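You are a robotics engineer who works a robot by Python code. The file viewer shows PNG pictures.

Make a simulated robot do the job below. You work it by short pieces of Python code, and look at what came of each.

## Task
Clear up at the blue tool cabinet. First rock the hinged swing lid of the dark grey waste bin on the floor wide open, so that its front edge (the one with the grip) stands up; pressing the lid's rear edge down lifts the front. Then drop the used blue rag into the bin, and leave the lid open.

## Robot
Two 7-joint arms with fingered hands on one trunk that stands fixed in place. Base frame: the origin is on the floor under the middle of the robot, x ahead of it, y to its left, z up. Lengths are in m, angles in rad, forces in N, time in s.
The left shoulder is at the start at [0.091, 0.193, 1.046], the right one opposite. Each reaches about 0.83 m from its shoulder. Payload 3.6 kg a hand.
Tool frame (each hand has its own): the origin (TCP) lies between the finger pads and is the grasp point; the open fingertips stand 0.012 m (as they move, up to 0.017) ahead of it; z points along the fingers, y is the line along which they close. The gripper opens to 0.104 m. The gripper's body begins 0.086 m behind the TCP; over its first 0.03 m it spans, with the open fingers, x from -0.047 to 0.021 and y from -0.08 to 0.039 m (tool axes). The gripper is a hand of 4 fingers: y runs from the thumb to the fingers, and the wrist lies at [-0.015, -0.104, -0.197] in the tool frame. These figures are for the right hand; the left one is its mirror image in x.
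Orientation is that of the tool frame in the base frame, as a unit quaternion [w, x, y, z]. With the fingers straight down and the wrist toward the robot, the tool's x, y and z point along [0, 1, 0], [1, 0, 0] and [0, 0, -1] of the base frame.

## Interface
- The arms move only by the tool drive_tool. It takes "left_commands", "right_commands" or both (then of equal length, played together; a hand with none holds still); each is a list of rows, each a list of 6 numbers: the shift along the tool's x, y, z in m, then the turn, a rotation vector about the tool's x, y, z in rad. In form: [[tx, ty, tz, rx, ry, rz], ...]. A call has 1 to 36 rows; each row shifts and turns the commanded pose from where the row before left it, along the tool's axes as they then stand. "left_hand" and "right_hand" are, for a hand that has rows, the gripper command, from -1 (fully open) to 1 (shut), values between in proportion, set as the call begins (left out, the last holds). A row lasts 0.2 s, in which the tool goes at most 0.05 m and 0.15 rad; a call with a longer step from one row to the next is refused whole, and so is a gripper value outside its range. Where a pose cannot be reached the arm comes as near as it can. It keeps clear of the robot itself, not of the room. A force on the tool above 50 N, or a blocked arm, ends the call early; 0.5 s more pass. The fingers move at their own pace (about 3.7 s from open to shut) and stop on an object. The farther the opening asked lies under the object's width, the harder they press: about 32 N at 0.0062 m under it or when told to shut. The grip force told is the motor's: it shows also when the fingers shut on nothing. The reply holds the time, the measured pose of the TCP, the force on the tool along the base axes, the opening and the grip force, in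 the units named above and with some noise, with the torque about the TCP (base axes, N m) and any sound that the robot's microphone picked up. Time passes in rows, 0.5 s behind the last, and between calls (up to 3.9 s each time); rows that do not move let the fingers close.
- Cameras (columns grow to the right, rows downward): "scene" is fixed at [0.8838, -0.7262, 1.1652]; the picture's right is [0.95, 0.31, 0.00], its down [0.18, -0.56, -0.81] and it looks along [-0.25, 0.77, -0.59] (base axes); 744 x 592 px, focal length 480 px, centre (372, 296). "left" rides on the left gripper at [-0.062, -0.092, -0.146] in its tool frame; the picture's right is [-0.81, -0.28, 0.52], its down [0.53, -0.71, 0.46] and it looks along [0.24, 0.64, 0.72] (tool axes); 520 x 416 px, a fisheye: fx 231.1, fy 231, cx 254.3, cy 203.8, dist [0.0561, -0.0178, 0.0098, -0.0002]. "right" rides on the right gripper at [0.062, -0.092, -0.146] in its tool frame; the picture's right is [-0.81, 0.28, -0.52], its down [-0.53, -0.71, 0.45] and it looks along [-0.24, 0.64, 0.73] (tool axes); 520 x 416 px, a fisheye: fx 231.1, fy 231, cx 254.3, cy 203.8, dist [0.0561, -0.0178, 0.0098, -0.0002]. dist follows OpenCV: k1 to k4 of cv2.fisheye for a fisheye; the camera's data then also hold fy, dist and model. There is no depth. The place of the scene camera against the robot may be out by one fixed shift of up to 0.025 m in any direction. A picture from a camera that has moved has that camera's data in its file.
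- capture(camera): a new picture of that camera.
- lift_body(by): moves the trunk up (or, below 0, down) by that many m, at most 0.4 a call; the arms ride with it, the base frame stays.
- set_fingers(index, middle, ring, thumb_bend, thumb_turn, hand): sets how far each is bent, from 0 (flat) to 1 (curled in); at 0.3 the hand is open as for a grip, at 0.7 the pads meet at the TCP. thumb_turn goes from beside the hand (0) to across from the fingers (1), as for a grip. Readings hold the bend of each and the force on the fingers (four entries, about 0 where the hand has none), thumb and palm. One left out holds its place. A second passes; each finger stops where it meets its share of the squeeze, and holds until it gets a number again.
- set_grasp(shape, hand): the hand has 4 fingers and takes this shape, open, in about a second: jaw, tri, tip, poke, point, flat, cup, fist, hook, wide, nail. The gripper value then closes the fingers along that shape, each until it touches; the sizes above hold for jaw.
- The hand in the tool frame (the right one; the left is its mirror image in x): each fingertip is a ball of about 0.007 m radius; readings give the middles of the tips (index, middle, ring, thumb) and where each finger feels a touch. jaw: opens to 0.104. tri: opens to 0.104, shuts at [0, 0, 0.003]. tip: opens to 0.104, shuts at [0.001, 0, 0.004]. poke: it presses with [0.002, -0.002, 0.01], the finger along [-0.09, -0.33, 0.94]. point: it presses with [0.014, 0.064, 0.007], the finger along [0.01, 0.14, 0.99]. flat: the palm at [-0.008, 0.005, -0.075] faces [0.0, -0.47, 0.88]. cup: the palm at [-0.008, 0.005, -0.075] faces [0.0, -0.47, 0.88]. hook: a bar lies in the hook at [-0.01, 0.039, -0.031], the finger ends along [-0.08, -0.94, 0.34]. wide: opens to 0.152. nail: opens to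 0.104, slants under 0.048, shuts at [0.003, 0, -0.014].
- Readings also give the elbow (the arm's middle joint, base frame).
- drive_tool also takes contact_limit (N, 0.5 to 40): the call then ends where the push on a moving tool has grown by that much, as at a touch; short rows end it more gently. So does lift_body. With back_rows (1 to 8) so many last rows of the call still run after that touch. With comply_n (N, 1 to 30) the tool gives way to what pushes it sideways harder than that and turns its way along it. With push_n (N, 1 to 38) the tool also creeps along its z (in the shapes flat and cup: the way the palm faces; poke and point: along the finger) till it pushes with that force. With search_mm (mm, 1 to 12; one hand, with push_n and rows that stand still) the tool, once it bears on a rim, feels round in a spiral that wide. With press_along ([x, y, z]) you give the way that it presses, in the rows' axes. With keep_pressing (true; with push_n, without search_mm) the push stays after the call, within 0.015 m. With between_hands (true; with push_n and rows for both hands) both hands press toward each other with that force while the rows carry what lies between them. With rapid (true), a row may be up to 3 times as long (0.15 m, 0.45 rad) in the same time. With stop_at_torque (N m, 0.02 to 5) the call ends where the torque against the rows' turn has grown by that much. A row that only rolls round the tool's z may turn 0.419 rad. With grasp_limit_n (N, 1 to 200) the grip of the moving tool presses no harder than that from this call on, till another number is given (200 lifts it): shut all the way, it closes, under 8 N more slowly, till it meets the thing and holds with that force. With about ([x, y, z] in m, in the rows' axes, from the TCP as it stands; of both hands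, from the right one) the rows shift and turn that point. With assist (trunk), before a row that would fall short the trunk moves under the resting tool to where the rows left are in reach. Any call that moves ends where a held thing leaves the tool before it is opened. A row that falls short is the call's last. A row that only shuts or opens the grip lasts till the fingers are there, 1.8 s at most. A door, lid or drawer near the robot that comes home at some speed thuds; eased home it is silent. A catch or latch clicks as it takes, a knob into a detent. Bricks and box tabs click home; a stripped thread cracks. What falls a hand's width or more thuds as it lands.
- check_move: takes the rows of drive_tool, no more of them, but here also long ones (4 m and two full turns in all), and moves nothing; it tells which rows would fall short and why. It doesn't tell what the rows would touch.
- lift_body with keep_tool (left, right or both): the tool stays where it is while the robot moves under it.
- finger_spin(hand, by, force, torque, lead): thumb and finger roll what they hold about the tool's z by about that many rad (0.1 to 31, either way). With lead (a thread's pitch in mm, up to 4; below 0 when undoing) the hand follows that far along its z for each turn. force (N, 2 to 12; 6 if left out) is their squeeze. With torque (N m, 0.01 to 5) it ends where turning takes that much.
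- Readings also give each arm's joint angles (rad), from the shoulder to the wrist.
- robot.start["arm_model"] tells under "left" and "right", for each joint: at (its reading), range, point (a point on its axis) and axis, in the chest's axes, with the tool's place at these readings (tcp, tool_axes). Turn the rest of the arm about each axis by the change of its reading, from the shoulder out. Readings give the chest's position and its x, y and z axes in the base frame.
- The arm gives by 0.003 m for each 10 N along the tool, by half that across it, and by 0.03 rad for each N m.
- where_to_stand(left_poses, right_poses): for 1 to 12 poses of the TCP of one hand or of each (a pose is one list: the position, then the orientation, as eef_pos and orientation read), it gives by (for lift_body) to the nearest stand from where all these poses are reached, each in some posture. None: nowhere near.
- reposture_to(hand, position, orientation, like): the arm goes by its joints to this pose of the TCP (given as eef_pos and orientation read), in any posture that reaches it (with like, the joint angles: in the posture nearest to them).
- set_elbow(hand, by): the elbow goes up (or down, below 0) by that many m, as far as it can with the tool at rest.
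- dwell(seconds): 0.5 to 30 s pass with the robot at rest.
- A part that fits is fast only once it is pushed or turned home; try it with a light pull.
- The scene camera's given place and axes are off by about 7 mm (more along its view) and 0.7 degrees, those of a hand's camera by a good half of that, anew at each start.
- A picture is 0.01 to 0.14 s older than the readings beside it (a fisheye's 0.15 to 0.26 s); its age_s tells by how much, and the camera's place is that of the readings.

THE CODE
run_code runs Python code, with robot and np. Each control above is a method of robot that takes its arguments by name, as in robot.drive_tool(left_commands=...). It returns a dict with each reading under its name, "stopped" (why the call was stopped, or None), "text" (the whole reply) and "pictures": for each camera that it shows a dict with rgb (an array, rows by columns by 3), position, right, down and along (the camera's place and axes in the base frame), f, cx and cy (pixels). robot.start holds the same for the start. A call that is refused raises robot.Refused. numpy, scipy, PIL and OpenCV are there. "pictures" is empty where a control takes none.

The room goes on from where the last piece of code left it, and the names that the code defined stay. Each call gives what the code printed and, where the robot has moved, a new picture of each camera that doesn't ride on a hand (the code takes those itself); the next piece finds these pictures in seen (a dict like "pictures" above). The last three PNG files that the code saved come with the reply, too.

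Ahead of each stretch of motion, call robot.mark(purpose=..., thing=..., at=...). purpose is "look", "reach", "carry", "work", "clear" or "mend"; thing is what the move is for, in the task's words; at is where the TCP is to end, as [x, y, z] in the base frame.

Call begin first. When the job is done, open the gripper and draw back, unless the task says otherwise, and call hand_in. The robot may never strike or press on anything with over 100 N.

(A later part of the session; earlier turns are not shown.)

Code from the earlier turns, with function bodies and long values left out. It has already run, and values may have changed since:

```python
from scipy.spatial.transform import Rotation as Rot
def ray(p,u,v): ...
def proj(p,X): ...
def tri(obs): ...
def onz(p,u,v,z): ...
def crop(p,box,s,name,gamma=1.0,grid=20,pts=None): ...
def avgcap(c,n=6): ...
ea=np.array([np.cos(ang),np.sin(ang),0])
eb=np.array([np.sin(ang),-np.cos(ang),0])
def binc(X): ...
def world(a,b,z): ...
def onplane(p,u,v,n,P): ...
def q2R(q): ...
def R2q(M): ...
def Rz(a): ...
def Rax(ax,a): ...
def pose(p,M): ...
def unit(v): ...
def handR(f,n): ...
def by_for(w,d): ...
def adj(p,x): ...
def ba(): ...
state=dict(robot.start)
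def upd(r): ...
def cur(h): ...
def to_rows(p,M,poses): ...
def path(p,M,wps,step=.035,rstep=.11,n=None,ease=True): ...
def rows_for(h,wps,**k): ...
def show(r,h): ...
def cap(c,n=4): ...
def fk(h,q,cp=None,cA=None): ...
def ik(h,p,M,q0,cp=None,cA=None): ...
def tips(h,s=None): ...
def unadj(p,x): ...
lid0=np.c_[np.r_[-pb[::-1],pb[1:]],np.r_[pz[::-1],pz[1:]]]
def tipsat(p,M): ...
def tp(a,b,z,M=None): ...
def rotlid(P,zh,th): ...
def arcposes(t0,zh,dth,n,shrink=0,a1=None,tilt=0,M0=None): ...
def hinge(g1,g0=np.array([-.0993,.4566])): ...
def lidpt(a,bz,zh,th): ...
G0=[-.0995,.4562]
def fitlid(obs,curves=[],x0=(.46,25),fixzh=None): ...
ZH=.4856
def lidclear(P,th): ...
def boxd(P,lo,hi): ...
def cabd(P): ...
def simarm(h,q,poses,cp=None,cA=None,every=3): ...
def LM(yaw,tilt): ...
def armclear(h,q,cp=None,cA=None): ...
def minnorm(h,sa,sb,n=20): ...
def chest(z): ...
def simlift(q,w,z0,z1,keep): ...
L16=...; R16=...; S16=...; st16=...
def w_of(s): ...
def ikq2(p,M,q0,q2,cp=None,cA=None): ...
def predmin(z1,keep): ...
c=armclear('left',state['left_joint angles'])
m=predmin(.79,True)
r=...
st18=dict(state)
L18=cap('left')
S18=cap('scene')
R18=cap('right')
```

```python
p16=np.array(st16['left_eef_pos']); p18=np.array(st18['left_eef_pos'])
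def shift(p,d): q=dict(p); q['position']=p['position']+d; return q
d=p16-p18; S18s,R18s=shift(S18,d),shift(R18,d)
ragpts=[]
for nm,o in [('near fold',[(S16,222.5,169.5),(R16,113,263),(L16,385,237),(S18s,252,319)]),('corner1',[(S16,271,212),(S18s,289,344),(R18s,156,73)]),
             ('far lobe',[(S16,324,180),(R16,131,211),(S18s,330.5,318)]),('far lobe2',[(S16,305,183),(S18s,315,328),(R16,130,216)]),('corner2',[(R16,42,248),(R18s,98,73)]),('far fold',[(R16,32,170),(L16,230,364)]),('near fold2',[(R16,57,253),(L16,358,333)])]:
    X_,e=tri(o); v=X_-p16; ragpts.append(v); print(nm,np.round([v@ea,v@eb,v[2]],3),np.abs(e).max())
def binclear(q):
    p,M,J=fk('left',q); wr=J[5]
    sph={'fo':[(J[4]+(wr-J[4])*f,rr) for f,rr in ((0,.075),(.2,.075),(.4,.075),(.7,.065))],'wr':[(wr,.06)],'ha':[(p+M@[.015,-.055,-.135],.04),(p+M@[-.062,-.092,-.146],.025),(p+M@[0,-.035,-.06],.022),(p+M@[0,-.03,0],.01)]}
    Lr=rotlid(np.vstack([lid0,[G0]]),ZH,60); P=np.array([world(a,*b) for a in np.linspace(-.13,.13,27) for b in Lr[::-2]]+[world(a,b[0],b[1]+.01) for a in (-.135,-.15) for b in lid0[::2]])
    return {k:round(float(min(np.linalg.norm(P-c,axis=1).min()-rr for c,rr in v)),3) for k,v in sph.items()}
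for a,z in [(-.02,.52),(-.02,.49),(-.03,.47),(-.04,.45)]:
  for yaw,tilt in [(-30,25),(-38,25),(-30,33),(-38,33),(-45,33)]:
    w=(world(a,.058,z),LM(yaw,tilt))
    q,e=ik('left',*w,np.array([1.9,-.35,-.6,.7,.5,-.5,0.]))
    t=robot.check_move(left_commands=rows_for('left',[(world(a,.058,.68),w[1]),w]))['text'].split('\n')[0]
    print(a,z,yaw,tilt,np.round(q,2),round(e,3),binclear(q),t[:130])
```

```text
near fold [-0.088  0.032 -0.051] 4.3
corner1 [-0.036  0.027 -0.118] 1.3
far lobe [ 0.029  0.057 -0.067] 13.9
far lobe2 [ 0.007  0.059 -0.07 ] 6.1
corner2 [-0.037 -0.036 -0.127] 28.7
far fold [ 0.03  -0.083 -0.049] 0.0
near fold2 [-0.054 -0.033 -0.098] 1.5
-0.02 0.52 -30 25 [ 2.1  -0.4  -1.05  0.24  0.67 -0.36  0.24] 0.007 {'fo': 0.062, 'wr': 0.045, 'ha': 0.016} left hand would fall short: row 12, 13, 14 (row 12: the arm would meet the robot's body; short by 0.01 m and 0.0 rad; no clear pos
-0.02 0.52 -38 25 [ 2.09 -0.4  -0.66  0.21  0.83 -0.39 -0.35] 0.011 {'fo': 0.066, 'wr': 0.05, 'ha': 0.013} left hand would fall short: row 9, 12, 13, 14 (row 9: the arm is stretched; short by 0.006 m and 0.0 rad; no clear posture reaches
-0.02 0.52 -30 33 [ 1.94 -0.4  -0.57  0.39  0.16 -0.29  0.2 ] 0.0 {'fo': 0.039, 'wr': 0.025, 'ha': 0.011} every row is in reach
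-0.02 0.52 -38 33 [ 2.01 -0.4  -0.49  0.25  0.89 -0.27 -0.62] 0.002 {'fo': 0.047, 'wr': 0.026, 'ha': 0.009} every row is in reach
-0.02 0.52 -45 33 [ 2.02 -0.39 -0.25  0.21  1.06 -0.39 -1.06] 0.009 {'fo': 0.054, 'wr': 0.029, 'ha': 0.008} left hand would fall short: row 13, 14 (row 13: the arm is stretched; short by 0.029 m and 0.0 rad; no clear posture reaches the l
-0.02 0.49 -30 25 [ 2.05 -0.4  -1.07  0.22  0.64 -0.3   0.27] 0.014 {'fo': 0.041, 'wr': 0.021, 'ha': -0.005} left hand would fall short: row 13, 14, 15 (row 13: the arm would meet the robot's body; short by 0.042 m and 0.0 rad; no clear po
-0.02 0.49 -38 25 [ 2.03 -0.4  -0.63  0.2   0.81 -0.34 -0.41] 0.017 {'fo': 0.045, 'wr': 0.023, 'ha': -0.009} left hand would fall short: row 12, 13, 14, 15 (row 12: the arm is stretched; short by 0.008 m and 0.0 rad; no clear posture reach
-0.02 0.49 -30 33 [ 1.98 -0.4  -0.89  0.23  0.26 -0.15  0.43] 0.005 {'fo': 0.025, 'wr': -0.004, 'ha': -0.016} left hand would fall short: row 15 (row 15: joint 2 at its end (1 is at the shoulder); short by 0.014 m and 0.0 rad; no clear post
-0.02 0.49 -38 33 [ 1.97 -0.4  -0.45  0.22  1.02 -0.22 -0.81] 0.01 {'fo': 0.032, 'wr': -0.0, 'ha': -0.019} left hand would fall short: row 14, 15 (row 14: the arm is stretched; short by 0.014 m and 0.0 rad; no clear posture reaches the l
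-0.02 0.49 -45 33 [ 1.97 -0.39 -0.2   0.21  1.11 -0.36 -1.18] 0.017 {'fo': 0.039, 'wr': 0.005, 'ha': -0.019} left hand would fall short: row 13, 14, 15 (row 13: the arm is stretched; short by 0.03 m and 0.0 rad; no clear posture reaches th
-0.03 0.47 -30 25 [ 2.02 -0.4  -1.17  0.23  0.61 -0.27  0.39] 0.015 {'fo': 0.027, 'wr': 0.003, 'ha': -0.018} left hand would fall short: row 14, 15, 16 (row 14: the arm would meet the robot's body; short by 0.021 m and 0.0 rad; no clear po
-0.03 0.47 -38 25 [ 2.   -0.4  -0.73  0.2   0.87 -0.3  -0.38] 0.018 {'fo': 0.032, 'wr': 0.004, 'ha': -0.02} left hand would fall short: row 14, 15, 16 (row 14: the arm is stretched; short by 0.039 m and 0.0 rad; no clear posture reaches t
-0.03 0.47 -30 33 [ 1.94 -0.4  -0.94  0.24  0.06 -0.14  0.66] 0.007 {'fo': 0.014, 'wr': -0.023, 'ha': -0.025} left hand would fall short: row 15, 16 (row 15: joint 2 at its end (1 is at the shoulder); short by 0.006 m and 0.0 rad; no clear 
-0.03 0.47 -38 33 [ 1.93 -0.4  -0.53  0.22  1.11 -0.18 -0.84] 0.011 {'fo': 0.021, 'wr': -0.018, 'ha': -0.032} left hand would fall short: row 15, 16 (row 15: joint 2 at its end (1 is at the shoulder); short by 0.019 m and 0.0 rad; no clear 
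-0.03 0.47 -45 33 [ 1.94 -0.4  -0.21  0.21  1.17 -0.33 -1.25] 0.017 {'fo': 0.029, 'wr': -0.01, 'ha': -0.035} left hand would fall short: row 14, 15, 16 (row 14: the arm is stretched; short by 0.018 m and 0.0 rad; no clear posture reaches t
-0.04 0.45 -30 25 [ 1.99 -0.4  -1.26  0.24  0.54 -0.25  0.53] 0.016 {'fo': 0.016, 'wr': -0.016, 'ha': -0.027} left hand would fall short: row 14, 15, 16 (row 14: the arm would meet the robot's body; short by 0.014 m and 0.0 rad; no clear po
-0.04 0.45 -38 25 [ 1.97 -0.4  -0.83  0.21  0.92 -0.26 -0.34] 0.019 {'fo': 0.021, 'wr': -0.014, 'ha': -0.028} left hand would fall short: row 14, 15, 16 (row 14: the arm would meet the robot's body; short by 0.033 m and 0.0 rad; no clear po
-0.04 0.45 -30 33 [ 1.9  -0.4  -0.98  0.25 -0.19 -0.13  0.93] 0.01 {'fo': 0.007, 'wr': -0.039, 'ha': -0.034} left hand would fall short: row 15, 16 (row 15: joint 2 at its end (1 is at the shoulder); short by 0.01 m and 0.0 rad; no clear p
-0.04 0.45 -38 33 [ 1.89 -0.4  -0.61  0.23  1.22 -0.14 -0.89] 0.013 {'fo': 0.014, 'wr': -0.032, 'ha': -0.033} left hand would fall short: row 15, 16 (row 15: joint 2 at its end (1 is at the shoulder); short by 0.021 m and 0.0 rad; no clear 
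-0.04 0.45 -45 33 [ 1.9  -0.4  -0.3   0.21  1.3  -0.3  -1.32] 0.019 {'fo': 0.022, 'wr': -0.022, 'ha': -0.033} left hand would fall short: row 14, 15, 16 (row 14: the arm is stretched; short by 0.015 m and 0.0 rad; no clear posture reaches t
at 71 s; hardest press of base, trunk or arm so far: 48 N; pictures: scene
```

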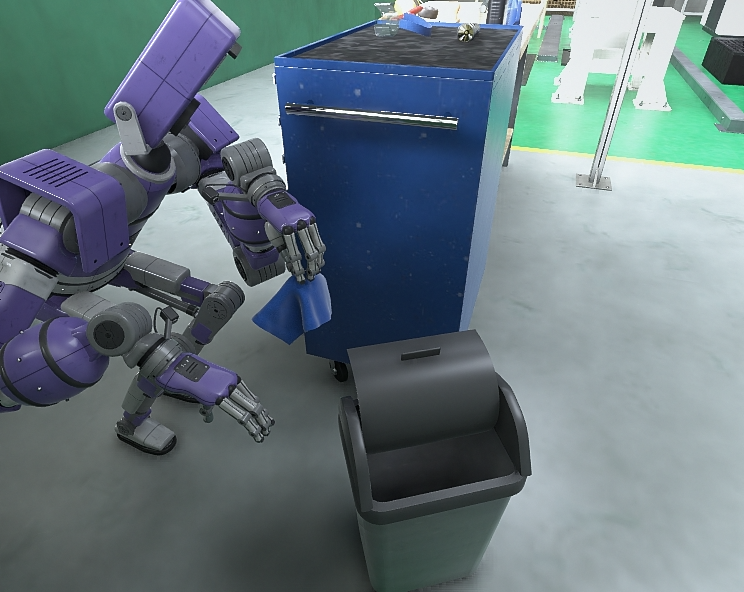

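```python
for yaw,tilt in [(-28,20),(-33,20),(-38,20),(-28,25),(-33,25),(-38,25),(-43,25),(-33,29),(-40,29)]:
  for ba_,zb in [(.068,.525),(.06,.515)]:
    Ma=LM(yaw,tilt+4); Mb=LM(yaw,tilt)
    wps=[(world(-.09,.035,.70),Ma),(world(-.04,ba_,.63),Ma),(world(-.035,ba_,.565),Ma),(world(-.022,.042,zb),Mb)]
    q=np.array(state['left_joint angles']); mc=1; mb=1; me=0
    for p,M in path(*cur('left'),wps):
        q,e=ik('left',p,M,q); mc=min(mc,min(armclear('left',q).values())); mb=min(mb,min(binclear(q).values())); me=max(me,e)
    t=robot.check_move(left_commands=rows_for('left',wps,step=.022))['text'].split('\n')[0]
    print(yaw,tilt,ba_,zb,np.round(q,2),round(me,3),mc,mb,t[:150])
```

```text
-28 20 0.068 0.525 [ 2.19 -0.4  -1.45  0.21  1.08 -0.44  0.31] 0.005 0.08 0.01 left hand would fall short: row 14, 15, 16, 17 (row 14: the arm would meet the robot's body; short by 0.01 m and 0.0 rad; no clear posture reaches the
-28 20 0.06 0.515 [ 2.14 -0.4  -1.2   0.22  0.82 -0.45  0.29] 0.003 0.08 0.003 left hand would fall short: row 17, 18, 19 (row 17: the arm would meet the robot's body; short by 0.007 m and 0.0 rad; no clear posture reaches the la
-33 20 0.068 0.525 [ 2.18 -0.39 -1.3   0.2   1.17 -0.44  0.02] 0.006 0.079 0.009 left hand would fall short: row 14, 15, 16, 17 (row 14: the arm would meet the robot's body; short by 0.007 m and 0.0 rad; no clear posture reaches th
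-33 20 0.06 0.515 [ 2.13 -0.4  -0.99  0.2   0.87 -0.45 -0.02] 0.004 0.079 0.002 left hand would fall short: row 17, 18, 19 (row 17: the arm would meet the robot's body; short by 0.008 m and 0.0 rad; no clear posture reaches the la
-38 20 0.068 0.525 [ 2.17 -0.37 -1.14  0.19  1.23 -0.46 -0.24] 0.008 0.076 0.006 left hand would fall short: row 14, 15, 16, 17 (row 14: the arm would meet the robot's body; short by 0.013 m and 0.0 rad; no clear posture reaches th
-38 20 0.06 0.515 [ 2.12 -0.39 -0.84  0.19  0.95 -0.47 -0.28] 0.007 0.078 0.0 left hand would fall short: row 17, 18, 19 (row 17: the arm would meet the robot's body; short by 0.022 m and 0.0 rad; no clear posture reaches the la
-28 25 0.068 0.525 [ 1.98 -0.33 -0.79  0.52  0.29 -0.54  0.34] 0.0 0.071 0.01 every row is in reach
-28 25 0.06 0.515 [ 1.94 -0.38 -0.57  0.48  0.16 -0.52  0.22] 0.0 0.078 0.005 every row is in reach
-33 25 0.068 0.525 [ 1.98 -0.33 -0.7   0.48  0.45 -0.51  0.07] 0.0 0.07 0.009 every row is in reach
-33 25 0.06 0.515 [ 1.95 -0.39 -0.48  0.43  0.33 -0.49 -0.06] 0.0 0.077 0.004 every row is in reach
-38 25 0.068 0.525 [ 2.03 -0.33 -0.74  0.38  0.76 -0.47 -0.21] 0.001 0.07 0.008 left hand would fall short: row 17 (row 17: the arm would meet the robot's body; short by 0.016 m and 0.0 rad; another posture of the arm reaches the 
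-38 25 0.06 0.515 [ 2.02 -0.4  -0.39  0.3   0.57 -0.46 -0.39] 0.0 0.077 0.003 every row is in reach
-43 25 0.068 0.525 [ 2.1  -0.37 -0.66  0.19  1.08 -0.45 -0.63] 0.005 0.076 0.006 left hand would fall short: row 16, 17 (row 16: the arm is stretched; short by 0.022 m and 0.0 rad; no clear posture reaches the last pose from here; 
-43 25 0.06 0.515 [ 2.07 -0.39 -0.42  0.19  0.88 -0.46 -0.68] 0.004 0.075 -0.0 left hand would fall short: row 18, 19 (row 18: the arm is stretched; short by 0.006 m and 0.0 rad; no clear posture reaches the last pose from here; 
-33 29 0.068 0.525 [ 1.87 -0.34 -0.51  0.6   0.29 -0.5  -0.02] 0.0 0.071 0.009 every row is in reach
-33 29 0.06 0.515 [ 1.86 -0.36 -0.47  0.56  0.28 -0.46 -0.06] 0.0 0.074 0.003 every row is in reach
-40 29 0.068 0.525 [ 1.92 -0.35 -0.41  0.49  0.61 -0.49 -0.43] 0.0 0.07 0.008 every row is in reach
-40 29 0.06 0.515 [ 1.92 -0.37 -0.36  0.44  0.62 -0.46 -0.51] 0.0 0.072 0.002 every row is in reach
at 71 s; hardest press of base, trunk or arm so far: 48 N; pictures: scene
```

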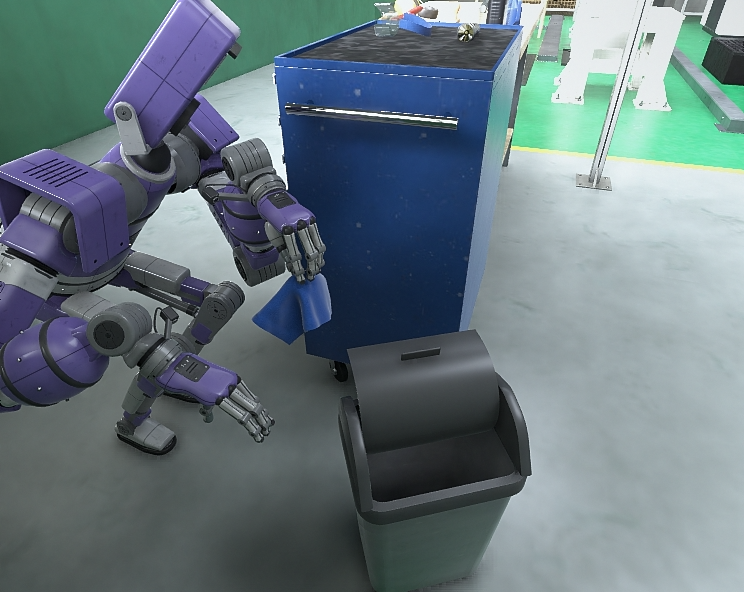

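```python
Ma=LM(-33,29); Mb=LM(-33,25)
wmid=(world(-.105,-.02,.715),LM(-33,27.5))
robot.mark(purpose='carry',thing="used blue rag",at=world(-.036,.066,.62).tolist())
rows=rows_for('left',[wmid],n=6); print(robot.check_move(left_commands=rows)['text'])
r=upd(robot.drive_tool(left_commands=rows)); c=armclear('left',state['left_joint angles']); print(r['stopped'],binc(r['left_eef_pos']),r['left_joint angles'],r['left_elbow'],c,minnorm('left',st18,state)); st19=dict(state)
wps=[(world(-.05,.05,.685),Ma),(world(-.036,.066,.62),Ma)]
rows=to_rows(*wmid,path(*wmid,wps,step=.028))
ck=robot.check_move(left_commands=rows)['text']; print(len(rows),ck)
if r['stopped'] is None and state['left_joint angles'][1]<-.29 and ck.startswith('every row'):
    r=upd(robot.drive_tool(left_commands=rows)); show(r,'left'); print(binc(r['left_eef_pos']),armclear('left',state['left_joint angles']),minnorm('left',st19,state))
st20=dict(state)
L20=cap('left'); S20=cap('scene'); R20=cap('right')
crop(L20,(0,0,520,416),2.2,'a.png',.7,grid=20); crop(S20,(280,260,560,540),4,'b.png',.7); crop(R20,(60,0,280,220),4.5,'c.png',.7,grid=20)
```

```text
every row is in reach
left fingertips at the last pose, as now bent (base frame): [[0.72, -0.188, 0.713], [0.729, -0.173, 0.711], [0.733, -0.156, 0.715], [0.71, -0.177, 0.706]]
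None [-0.1054 -0.0197  0.7145] [1.934, -0.173, -0.684, 1.452, 0.304, -1.272, 0.365] [0.4427, 0.1215, 0.6577] {'up': 0.042, 'el': 0.051, 'fo': 0.078, 'wr': 0.192, 'ha': 0.266} [ 0.142  0.227 -0.281 -0.     0.225  0.055  0.291]
8 every row is in reach
left fingertips at the last pose, as now bent (base frame): [[0.824, -0.226, 0.618], [0.833, -0.211, 0.616], [0.837, -0.194, 0.62], [0.813, -0.214, 0.612]]
at 74 s; hardest press of base, trunk or arm so far: 48 N; pictures: scene, a.png, b.png, c.png
```

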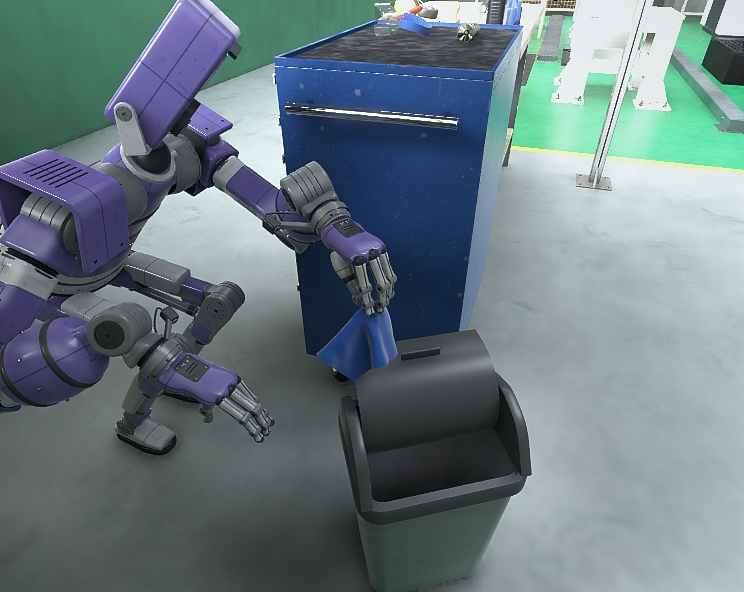

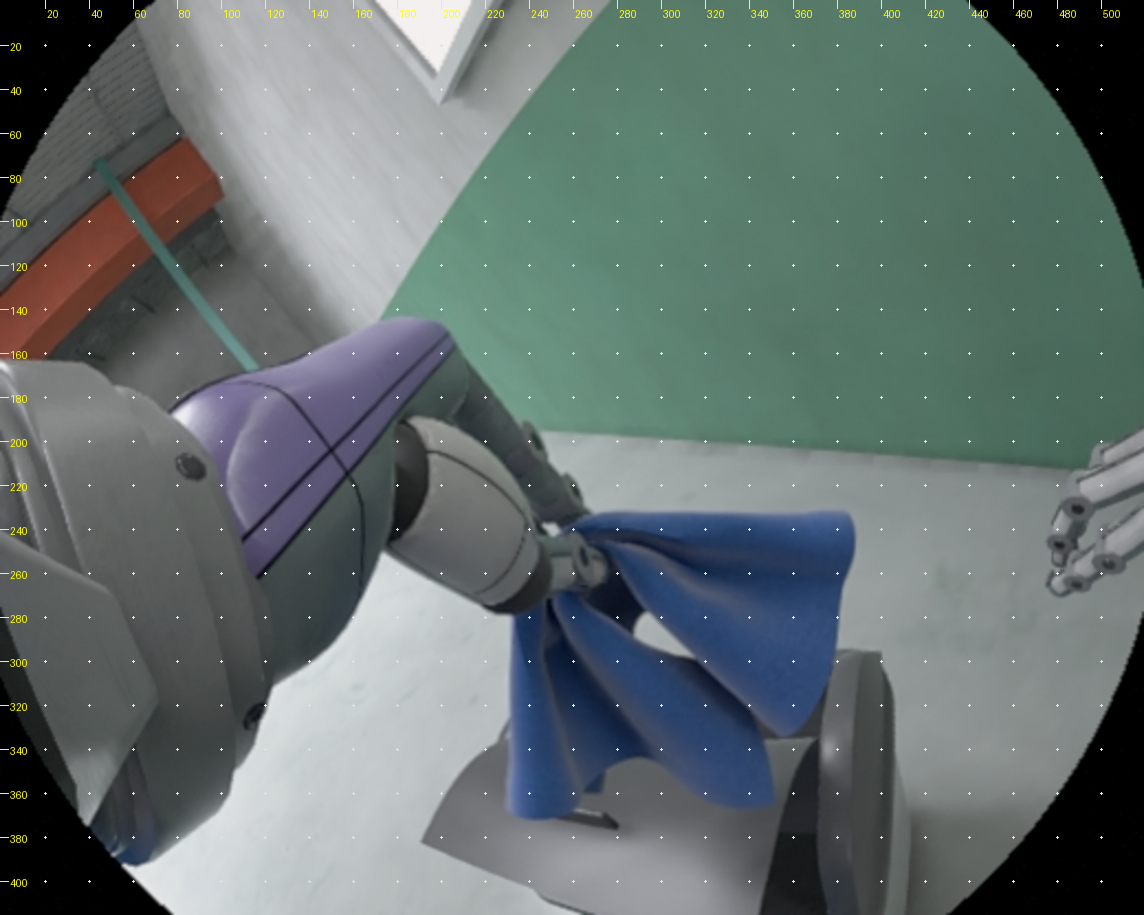

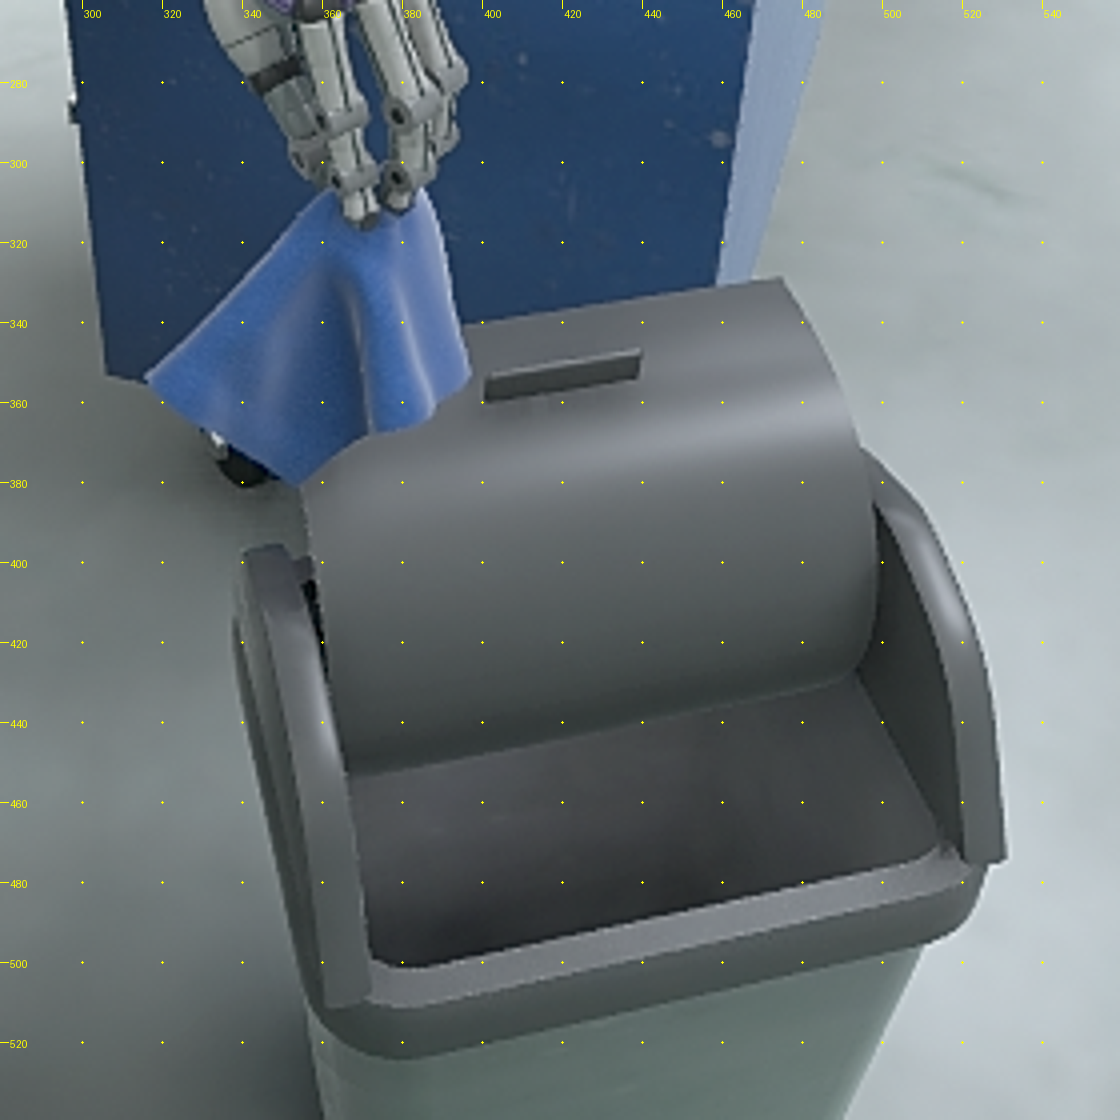

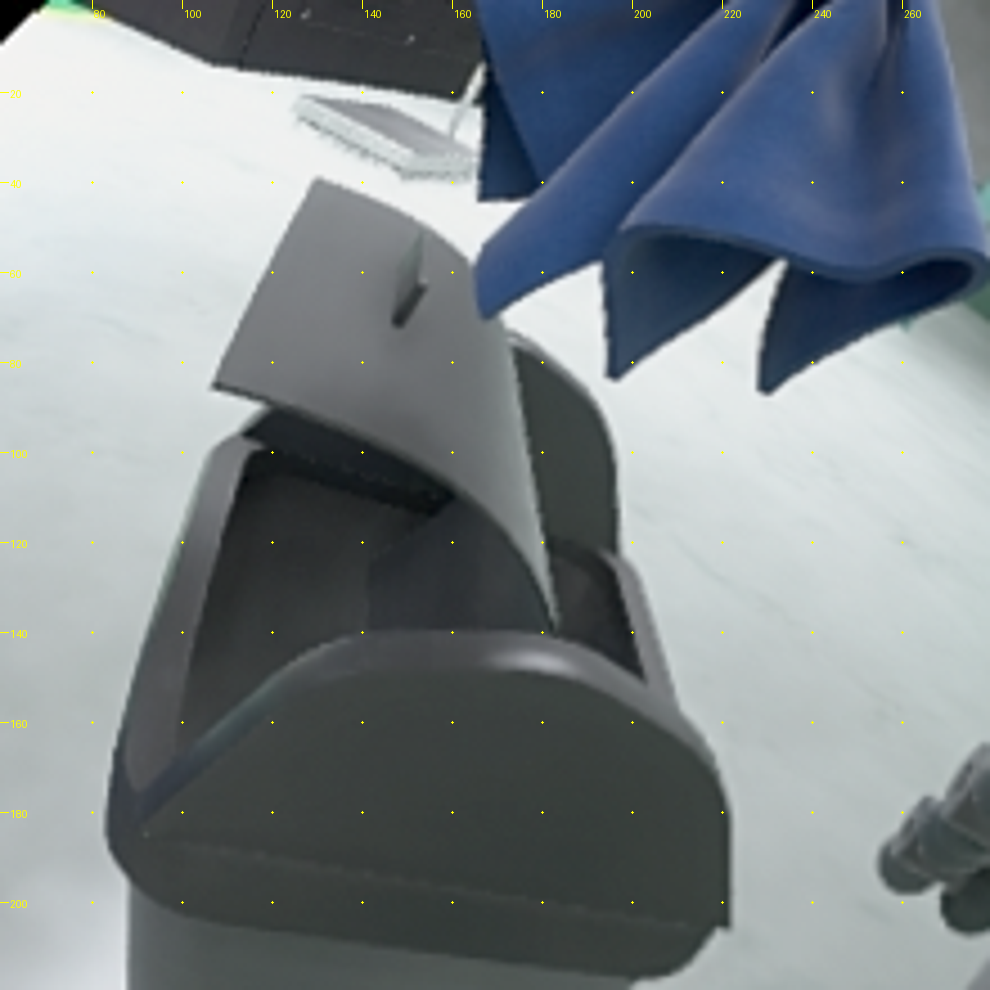

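```python
def nullv(q):
    p,M,_=fk('left',q); Jc=[]
    for i in range(7):
        dq=np.zeros(7); dq[i]=1e-4; p2,M2,_=fk('left',q+dq); Jc.append(np.r_[p2-p,Rot.from_matrix(M2@M.T).as_rotvec()]/1e-4)
    v=np.linalg.svd(np.array(Jc).T)[2][-1]; v=v*np.sign(v[1]); return v/np.abs(v).max()
def simdrift(q,poses,rate=.055,verbose=True):
    q=np.array(q)
    for p,M in poses:
        q,e=ik('left',p,M,q+(nullv(q)*rate if q[1]<.175 else 0))
        if verbose: print(np.round(binc(p),3),np.round(q,2),round(e,3),np.round(fk('left',q)[2][3],3),min(armclear('left',q).values()),binclear(q))
    return q
w18=(np.array(st18['left_eef_pos']),q2R(st18['left_orientation']))
print(simdrift(st18['left_joint angles'],path(*w18,[wmid],n=6),verbose=False),state['left_joint angles'])
wh=(world(-.036,.066,.62),Ma)
P1=path(*wmid,[(world(-.055,.045,.675),Ma),wh],n=6)
q=simdrift(state['left_joint angles'],P1)
wd=(world(-.022,.044,.525),Mb)
P2=path(*wh,[(world(-.035,.066,.565),Ma),wd],n=8)
q=simdrift(q,P2)
q=simdrift(q,[wd]*3)
q=simdrift(q,path(*wd,[(world(-.05,.055,.66),Ma),(world(-.13,.05,.70),Mb)],n=8))
```

```text
[ 1.9262 -0.1879 -0.6651  1.4486  0.2902 -1.2835  0.3473] [1.934, -0.173, -0.684, 1.452, 0.304, -1.272, 0.365]
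[-0.096 -0.008  0.712] [ 1.99 -0.15 -0.74  1.37  0.35 -1.21  0.4 ] 0.0 [0.451 0.125 0.674] 0.039 {'fo': 0.195, 'wr': 0.242, 'ha': 0.138}
[-0.08   0.013  0.703] [ 2.05 -0.16 -0.79  1.22  0.39 -1.08  0.41] 0.0 [0.456 0.122 0.69 ] 0.04 {'fo': 0.187, 'wr': 0.224, 'ha': 0.137}
[-0.061  0.038  0.684] [ 2.1  -0.19 -0.85  1.01  0.44 -0.91  0.4 ] 0.0 [0.457 0.111 0.705] 0.046 {'fo': 0.173, 'wr': 0.197, 'ha': 0.133}
[-0.047  0.054  0.658] [ 2.13 -0.23 -0.91  0.82  0.49 -0.76  0.38] 0.0 [0.455 0.099 0.715] 0.054 {'fo': 0.156, 'wr': 0.168, 'ha': 0.119}
[-0.039  0.063  0.634] [ 2.15 -0.26 -0.97  0.68  0.55 -0.65  0.37] 0.0 [0.453 0.088 0.719] 0.06 {'fo': 0.142, 'wr': 0.142, 'ha': 0.102}
[-0.036  0.066  0.62 ] [ 2.16 -0.28 -1.03  0.61  0.6  -0.59  0.37] 0.0 [0.451 0.083 0.721] 0.063 {'fo': 0.131, 'wr': 0.128, 'ha': 0.092}
[-0.036  0.066  0.614] [ 2.17 -0.27 -1.09  0.6   0.63 -0.56  0.4 ] 0.0 [0.452 0.084 0.722] 0.063 {'fo': 0.126, 'wr': 0.122, 'ha': 0.087}
[-0.036  0.066  0.601] [ 2.17 -0.27 -1.15  0.58  0.65 -0.52  0.43] 0.0 [0.451 0.084 0.72 ] 0.063 {'fo': 0.117, 'wr': 0.11, 'ha': 0.078}
[-0.035  0.066  0.584] [ 2.16 -0.28 -1.21  0.55  0.68 -0.47  0.45] 0.0 [0.45  0.081 0.716] 0.064 {'fo': 0.103, 'wr': 0.093, 'ha': 0.065}
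[-0.035  0.066  0.568] [ 2.15 -0.29 -1.27  0.51  0.71 -0.42  0.47] 0.0 [0.448 0.078 0.713] 0.067 {'fo': 0.091, 'wr': 0.078, 'ha': 0.054}
[-0.034  0.064  0.553] [ 2.15 -0.31 -1.33  0.44  0.8  -0.39  0.43] 0.0 [0.445 0.072 0.713] 0.071 {'fo': 0.082, 'wr': 0.066, 'ha': 0.043}
[-0.029  0.056  0.539] [ 2.15 -0.29 -1.38  0.44  0.87 -0.38  0.4 ] 0.0 [0.446 0.076 0.71 ] 0.068 {'fo': 0.076, 'wr': 0.059, 'ha': 0.028}
[-0.024  0.048  0.53 ] [ 2.15 -0.26 -1.44  0.46  0.92 -0.38  0.41] 0.0 [0.448 0.083 0.708] 0.064 {'fo': 0.074, 'wr': 0.055, 'ha': 0.017}
[-0.022  0.044  0.525] [ 2.16 -0.25 -1.49  0.47  0.96 -0.37  0.43] 0.0 [0.45  0.087 0.708] 0.061 {'fo': 0.073, 'wr': 0.053, 'ha': 0.011}
[-0.022  0.044  0.525] [ 2.17 -0.25 -1.55  0.47  1.   -0.36  0.45] 0.0 [0.451 0.087 0.711] 0.061 {'fo': 0.074, 'wr': 0.053, 'ha': 0.011}
[-0.022  0.044  0.525] [ 2.19 -0.25 -1.6   0.47  1.04 -0.35  0.47] 0.0 [0.451 0.087 0.713] 0.061 {'fo': 0.074, 'wr': 0.053, 'ha': 0.011}
[-0.022  0.044  0.525] [ 2.17 -0.25 -1.55  0.47  1.   -0.36  0.45] 0.0 [0.451 0.087 0.711] 0.061 {'fo': 0.074, 'wr': 0.053, 'ha': 0.011}
[-0.022  0.044  0.542] [ 2.22 -0.22 -1.6   0.55  0.98 -0.38  0.55] 0.0 [0.456 0.097 0.721] 0.055 {'fo': 0.088, 'wr': 0.068, 'ha': 0.021}
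[-0.025  0.046  0.573] [ 2.25 -0.18 -1.54  0.65  0.9  -0.46  0.6 ] 0.0 [0.462 0.109 0.732] 0.047 {'fo': 0.111, 'wr': 0.095, 'ha': 0.044}
[-0.032  0.049  0.612] [ 2.33 -0.15 -1.57  0.74  0.9  -0.5   0.69] 0.0 [0.466 0.117 0.754] 0.042 {'fo': 0.143, 'wr': 0.129, 'ha': 0.077}
[-0.042  0.053  0.644] [ 2.35 -0.14 -1.5   0.8   0.85 -0.57  0.71] 0.0 [0.467 0.12  0.764] 0.039 {'fo': 0.166, 'wr': 0.156, 'ha': 0.105}
[-0.056  0.056  0.668] [ 2.42 -0.14 -1.54  0.84  0.88 -0.61  0.77] 0.0 [0.467 0.119 0.782] 0.025 {'fo': 0.187, 'wr': 0.178, 'ha': 0.128}
[-0.086  0.054  0.687] [ 2.49 -0.14 -1.58  0.93  0.91 -0.69  0.86] 0.0 [0.466 0.119 0.804] 0.011 {'fo': 0.211, 'wr': 0.203, 'ha': 0.145}
[-0.115  0.051  0.696] [ 2.49 -0.15 -1.52  1.02  0.86 -0.8   0.9 ] 0.0 [0.466 0.118 0.806] 0.01 {'fo': 0.223, 'wr': 0.22, 'ha': 0.153}
[-0.13  0.05  0.7 ] [ 2.54 -0.15 -1.58  1.06  0.89 -0.81  0.96] 0.0 [0.464 0.117 0.818] 0.004 {'fo': 0.232, 'wr': 0.228, 'ha': 0.155}
at 74 s; hardest press of base, trunk or arm so far: 48 N; pictures: none, as the robot has not moved
```

```python
rows=to_rows(*wmid,P1)
ck=robot.check_move(left_commands=rows+to_rows(*wh,P2))['text']; print(ck)
if robot.check_move(left_commands=rows)['text'].startswith('every row'):
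    robot.mark(purpose='carry',thing="used blue rag",at=wh[0].tolist())
    r=upd(robot.drive_tool(left_commands=rows)); show(r,'left'); print(binc(r['left_eef_pos']),armclear('left',state['left_joint angles']))
st21=dict(state)
L21=cap('left'); S21=cap('scene'); R21=cap('right')
crop(L21,(0,0,520,416),2.2,'a.png',.7,grid=20); crop(S21,(280,260,560,540),4,'b.png',.7); crop(R21,(60,0,280,220),4.5,'c.png',.7,grid=20)
```

```text
every row is in reach
left fingertips at the last pose, as now bent (base frame): [[0.825, -0.2, 0.523], [0.834, -0.184, 0.521], [0.838, -0.168, 0.525], [0.814, -0.188, 0.517]]
t 75.8 stopped None
  left_eef_pos [0.8202, -0.2161, 0.6197]
  left_orientation [0.221, 0.851, 0.462, 0.119]
  left_force [0.2, 0.1, -0.1]
  left_torque [-0.01, 0.03, 0.03]
  left_finger_gap 0.0001
  left_gripper_force 32.2
  left_shape jaw
  left_bend [0.67, 0.7, 0.72, 0.68, 1.0]
  left_finger forces [0.0, 0.0, 0.0, 0.1, 0.0, 0.0]
  left_fingertips [[-0.0061, 0.005, 0.0053], [0.0123, 0.0032, 0.0053], [0.0284, 0.0, -0.0007], [-0.0025, -0.0116, 0.0035]]
  left_joint angles [2.218, -0.248, -1.218, 0.618, 0.71, -0.546, 0.475]
  left_elbow [0.4534, 0.0854, 0.7314]
  left joints allow a turn about the tool's z of [0.0, -0.349]
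  trunk travel left (down, up) [-0.004, 0.532]
  chest position [0.1495, -0.0002, 0.7914]
  chest axes [[0.6741, 0.0, -0.7386], [0.0, 1.0, 0.0], [0.7386, 0.0, 0.6741]]
  hardest press of base, trunk or arm so far 48 N
  stops so far 1
[-0.0368  0.065   0.6197] {'up': 0.059, 'el': 0.082, 'fo': 0.09, 'wr': 0.252, 'ha': 0.331}
at 77 s; hardest press of base, trunk or arm so far: 48 N; pictures: scene, a.png, b.png, c.png
```

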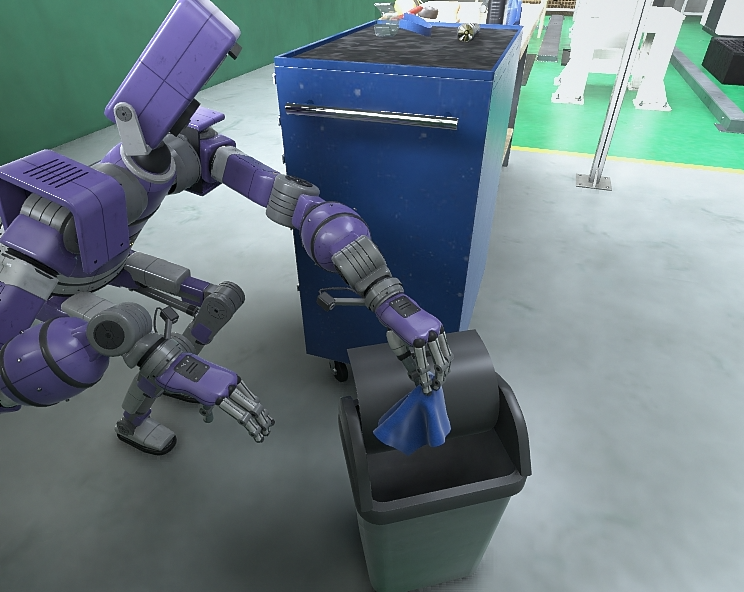

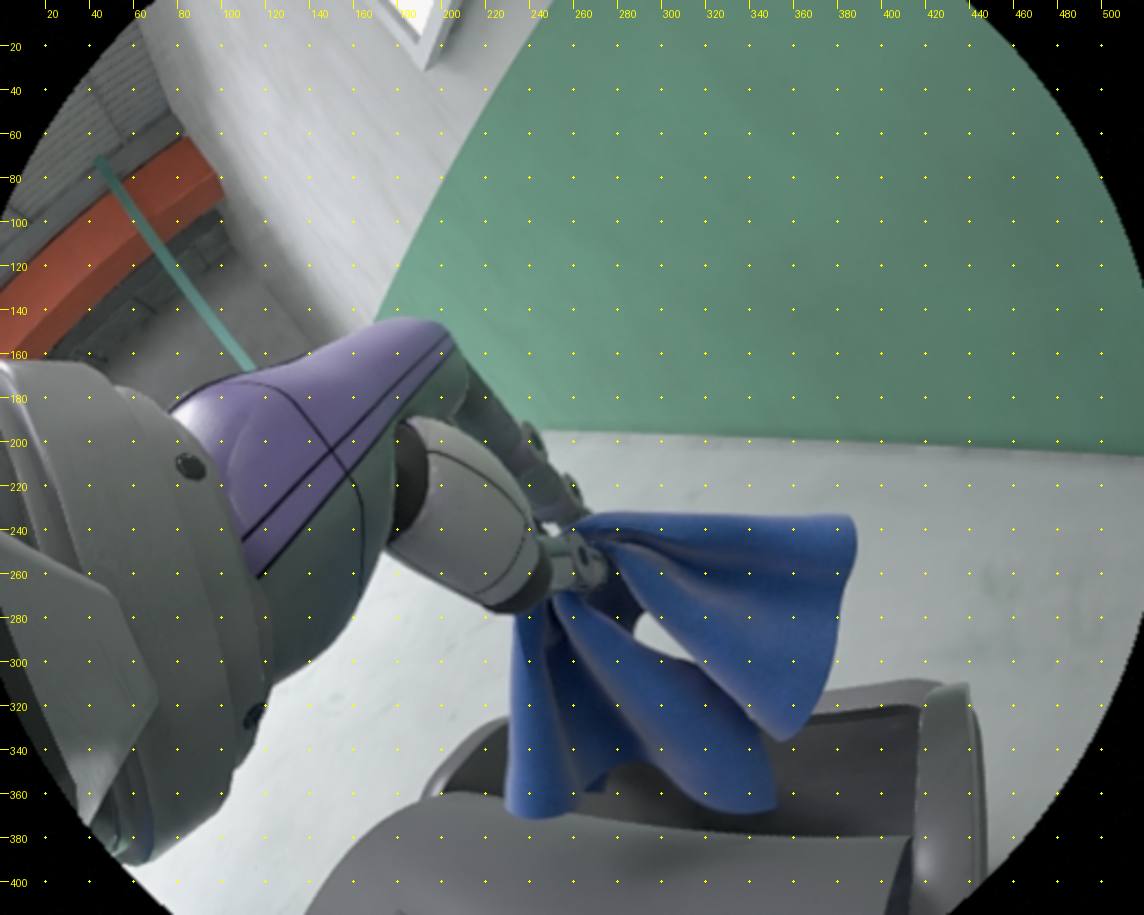

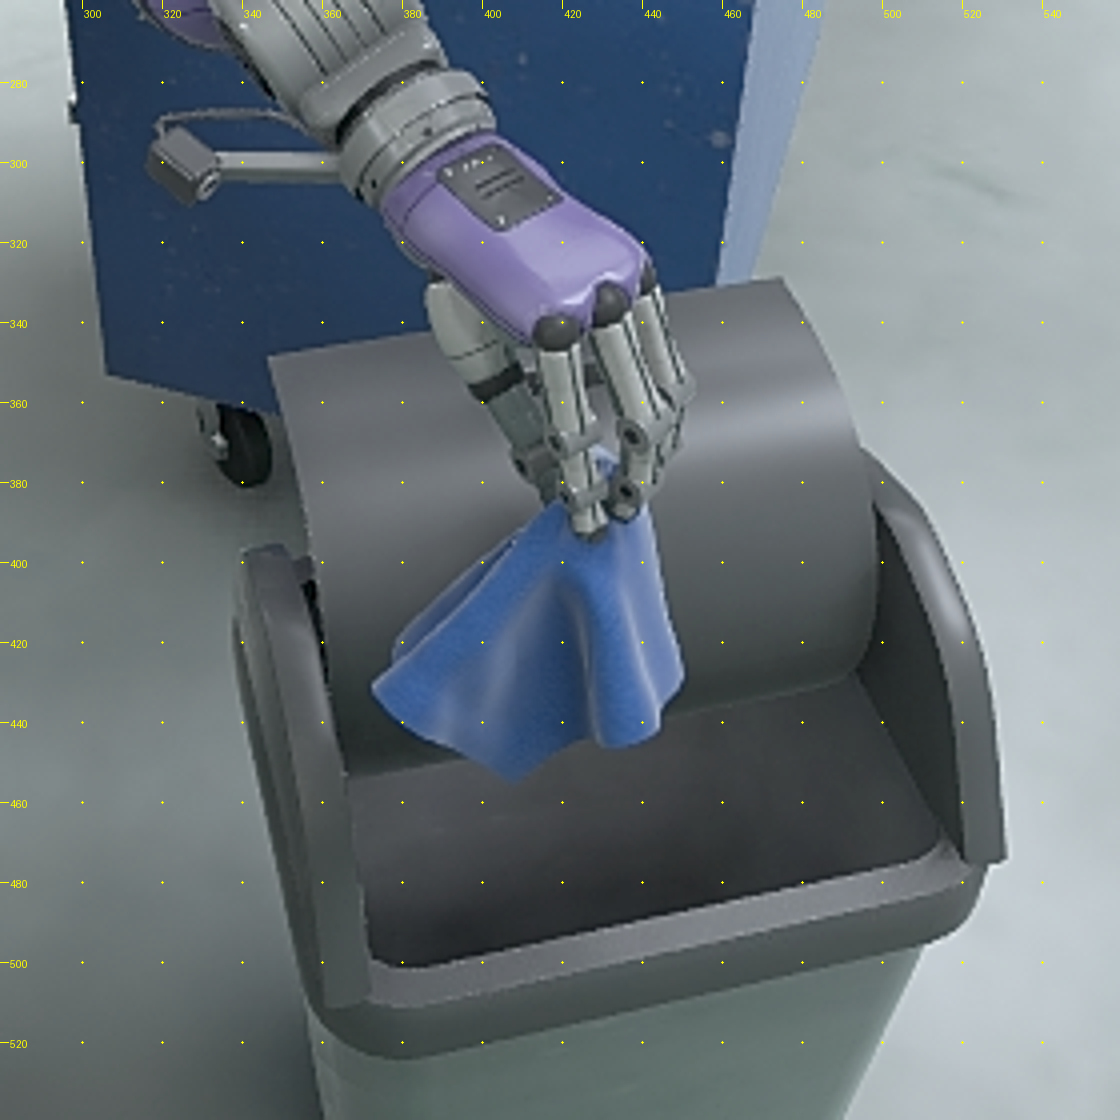

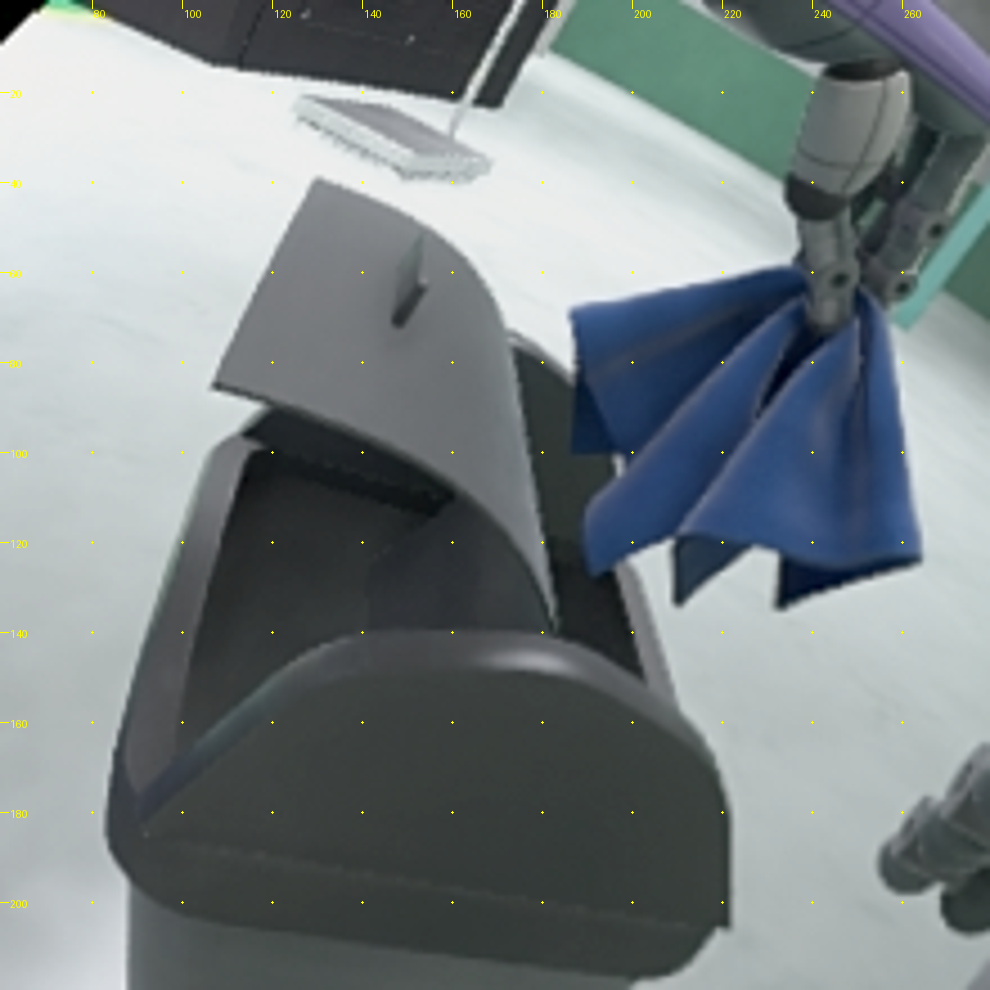

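```python
for nm,o in [('near fold',[(S21,372.5,431),(R21,263,123),(L21,387,237)]),('corner',[(S21,408,454),(R21,233,134)]),('far fold',[(R21,187,70),(L21,235,369)]),('c2',[(R21,191,127),(L21,352,366)])]:
    X_,e=tri(o); print(nm,binc(X_),np.abs(e).max())
wd=(world(-.016,.043,.525),Mb)
P2=path(*wh,[(world(-.03,.064,.565),Ma),wd],n=9)
simdrift(state['left_joint angles'],P2)
rows=to_rows(*wh,P2); ck=robot.check_move(left_commands=rows)['text']; print(ck)
if ck.startswith('every row'):
    robot.mark(purpose='carry',thing="used blue rag",at=wd[0].tolist())
    r=upd(robot.drive_tool(left_commands=rows)); show(r,'left'); print(binc(r['left_eef_pos']),armclear('left',state['left_joint angles']))
    st22=dict(state)
    L22=cap('left'); S22=cap('scene'); R22=cap('right')
    crop(L22,(0,0,520,416),2.2,'a.png',.7,grid=20); crop(S22,(280,260,560,540),4,'b.png',.7); crop(R22,(60,0,280,220),4.5,'c.png',.7,grid=20)
```

```text
near fold [-0.1292  0.0935  0.5705] 2.8
corner [-0.0728  0.0973  0.5047] 0.7
far fold [-0.0063 -0.0142  0.5593] 0.7
c2 [-0.0768  0.0191  0.4931] 1.6
[-0.036  0.066  0.615] [ 2.23 -0.25 -1.28  0.6   0.75 -0.52  0.49] 0.0 [0.455 0.089 0.734] 0.06 {'fo': 0.131, 'wr': 0.123, 'ha': 0.088}
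[-0.035  0.066  0.604] [ 2.23 -0.25 -1.34  0.57  0.78 -0.48  0.51] 0.0 [0.455 0.087 0.733] 0.061 {'fo': 0.123, 'wr': 0.112, 'ha': 0.08}
[-0.033  0.066  0.589] [ 2.22 -0.26 -1.4   0.54  0.82 -0.44  0.53] 0.0 [0.453 0.084 0.73 ] 0.063 {'fo': 0.111, 'wr': 0.098, 'ha': 0.069}
[-0.031  0.065  0.575] [ 2.22 -0.27 -1.46  0.5   0.85 -0.39  0.54] 0.0 [0.451 0.081 0.726] 0.065 {'fo': 0.1, 'wr': 0.085, 'ha': 0.058}
[-0.03   0.064  0.562] [ 2.21 -0.28 -1.52  0.46  0.91 -0.35  0.53] 0.0 [0.449 0.077 0.723] 0.067 {'fo': 0.09, 'wr': 0.073, 'ha': 0.048}
[-0.026  0.059  0.549] [ 2.21 -0.3  -1.56  0.42  1.02 -0.33  0.46] 0.0 [0.447 0.073 0.721] 0.07 {'fo': 0.084, 'wr': 0.065, 'ha': 0.037}
[-0.022  0.052  0.537] [ 2.2  -0.29 -1.6   0.4   1.11 -0.32  0.41] 0.0 [0.448 0.075 0.718] 0.068 {'fo': 0.079, 'wr': 0.059, 'ha': 0.024}
[-0.018  0.046  0.529] [ 2.18 -0.28 -1.54  0.41  1.08 -0.34  0.36] 0.0 [0.448 0.079 0.713] 0.066 {'fo': 0.075, 'wr': 0.055, 'ha': 0.015}
[-0.016  0.043  0.525] [ 2.19 -0.27 -1.6   0.41  1.13 -0.33  0.36] 0.0 [0.449 0.082 0.714] 0.064 {'fo': 0.075, 'wr': 0.054, 'ha': 0.01}
every row is in reach
left fingertips at the last pose, as now bent (base frame): [[0.83, -0.196, 0.523], [0.838, -0.18, 0.521], [0.843, -0.164, 0.525], [0.818, -0.184, 0.517]]
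t 79.0 stopped None
  left_eef_pos [0.8268, -0.1877, 0.5265]
  left_orientation [0.192, 0.858, 0.465, 0.104]
  left_force [0.0, 0.6, -1.3]
  left_torque [-0.01, 0.01, 0.04]
  left_finger_gap 0.0001
  left_gripper_force 31.9
  left_shape jaw
  left_bend [0.67, 0.7, 0.72, 0.68, 1.0]
  left_finger forces [0.1, 0.0, 0.0, 0.0, 0.1, 0.0]
  left_fingertips [[-0.0061, 0.005, 0.0053], [0.0123, 0.0032, 0.0053], [0.0284, 0.0, -0.0007], [-0.0016, -0.0123, 0.0039]]
  left_joint angles [2.14, -0.291, -1.356, 0.377, 0.998, -0.367, 0.239]
  left_elbow [0.4432, 0.078, 0.7114]
  left joints allow a turn about the tool's z of [0.0, 0.0]
  trunk travel left (down, up) [-0.004, 0.532]
  chest position [0.1494, -0.0002, 0.7915]
  chest axes [[0.6741, 0.0001, -0.7386], [0.0, 1.0, 0.0001], [0.7386, 0.0, 0.6741]]
  hardest press of base, trunk or arm so far 48 N
  stops so far 1
[-0.0163  0.0443  0.5265] {'up': 0.068, 'el': 0.096, 'fo': 0.097, 'wr': 0.267, 'ha': 0.336}
at 80 s; hardest press of base, trunk or arm so far: 48 N; pictures: scene, a.png, b.png, c.png
```

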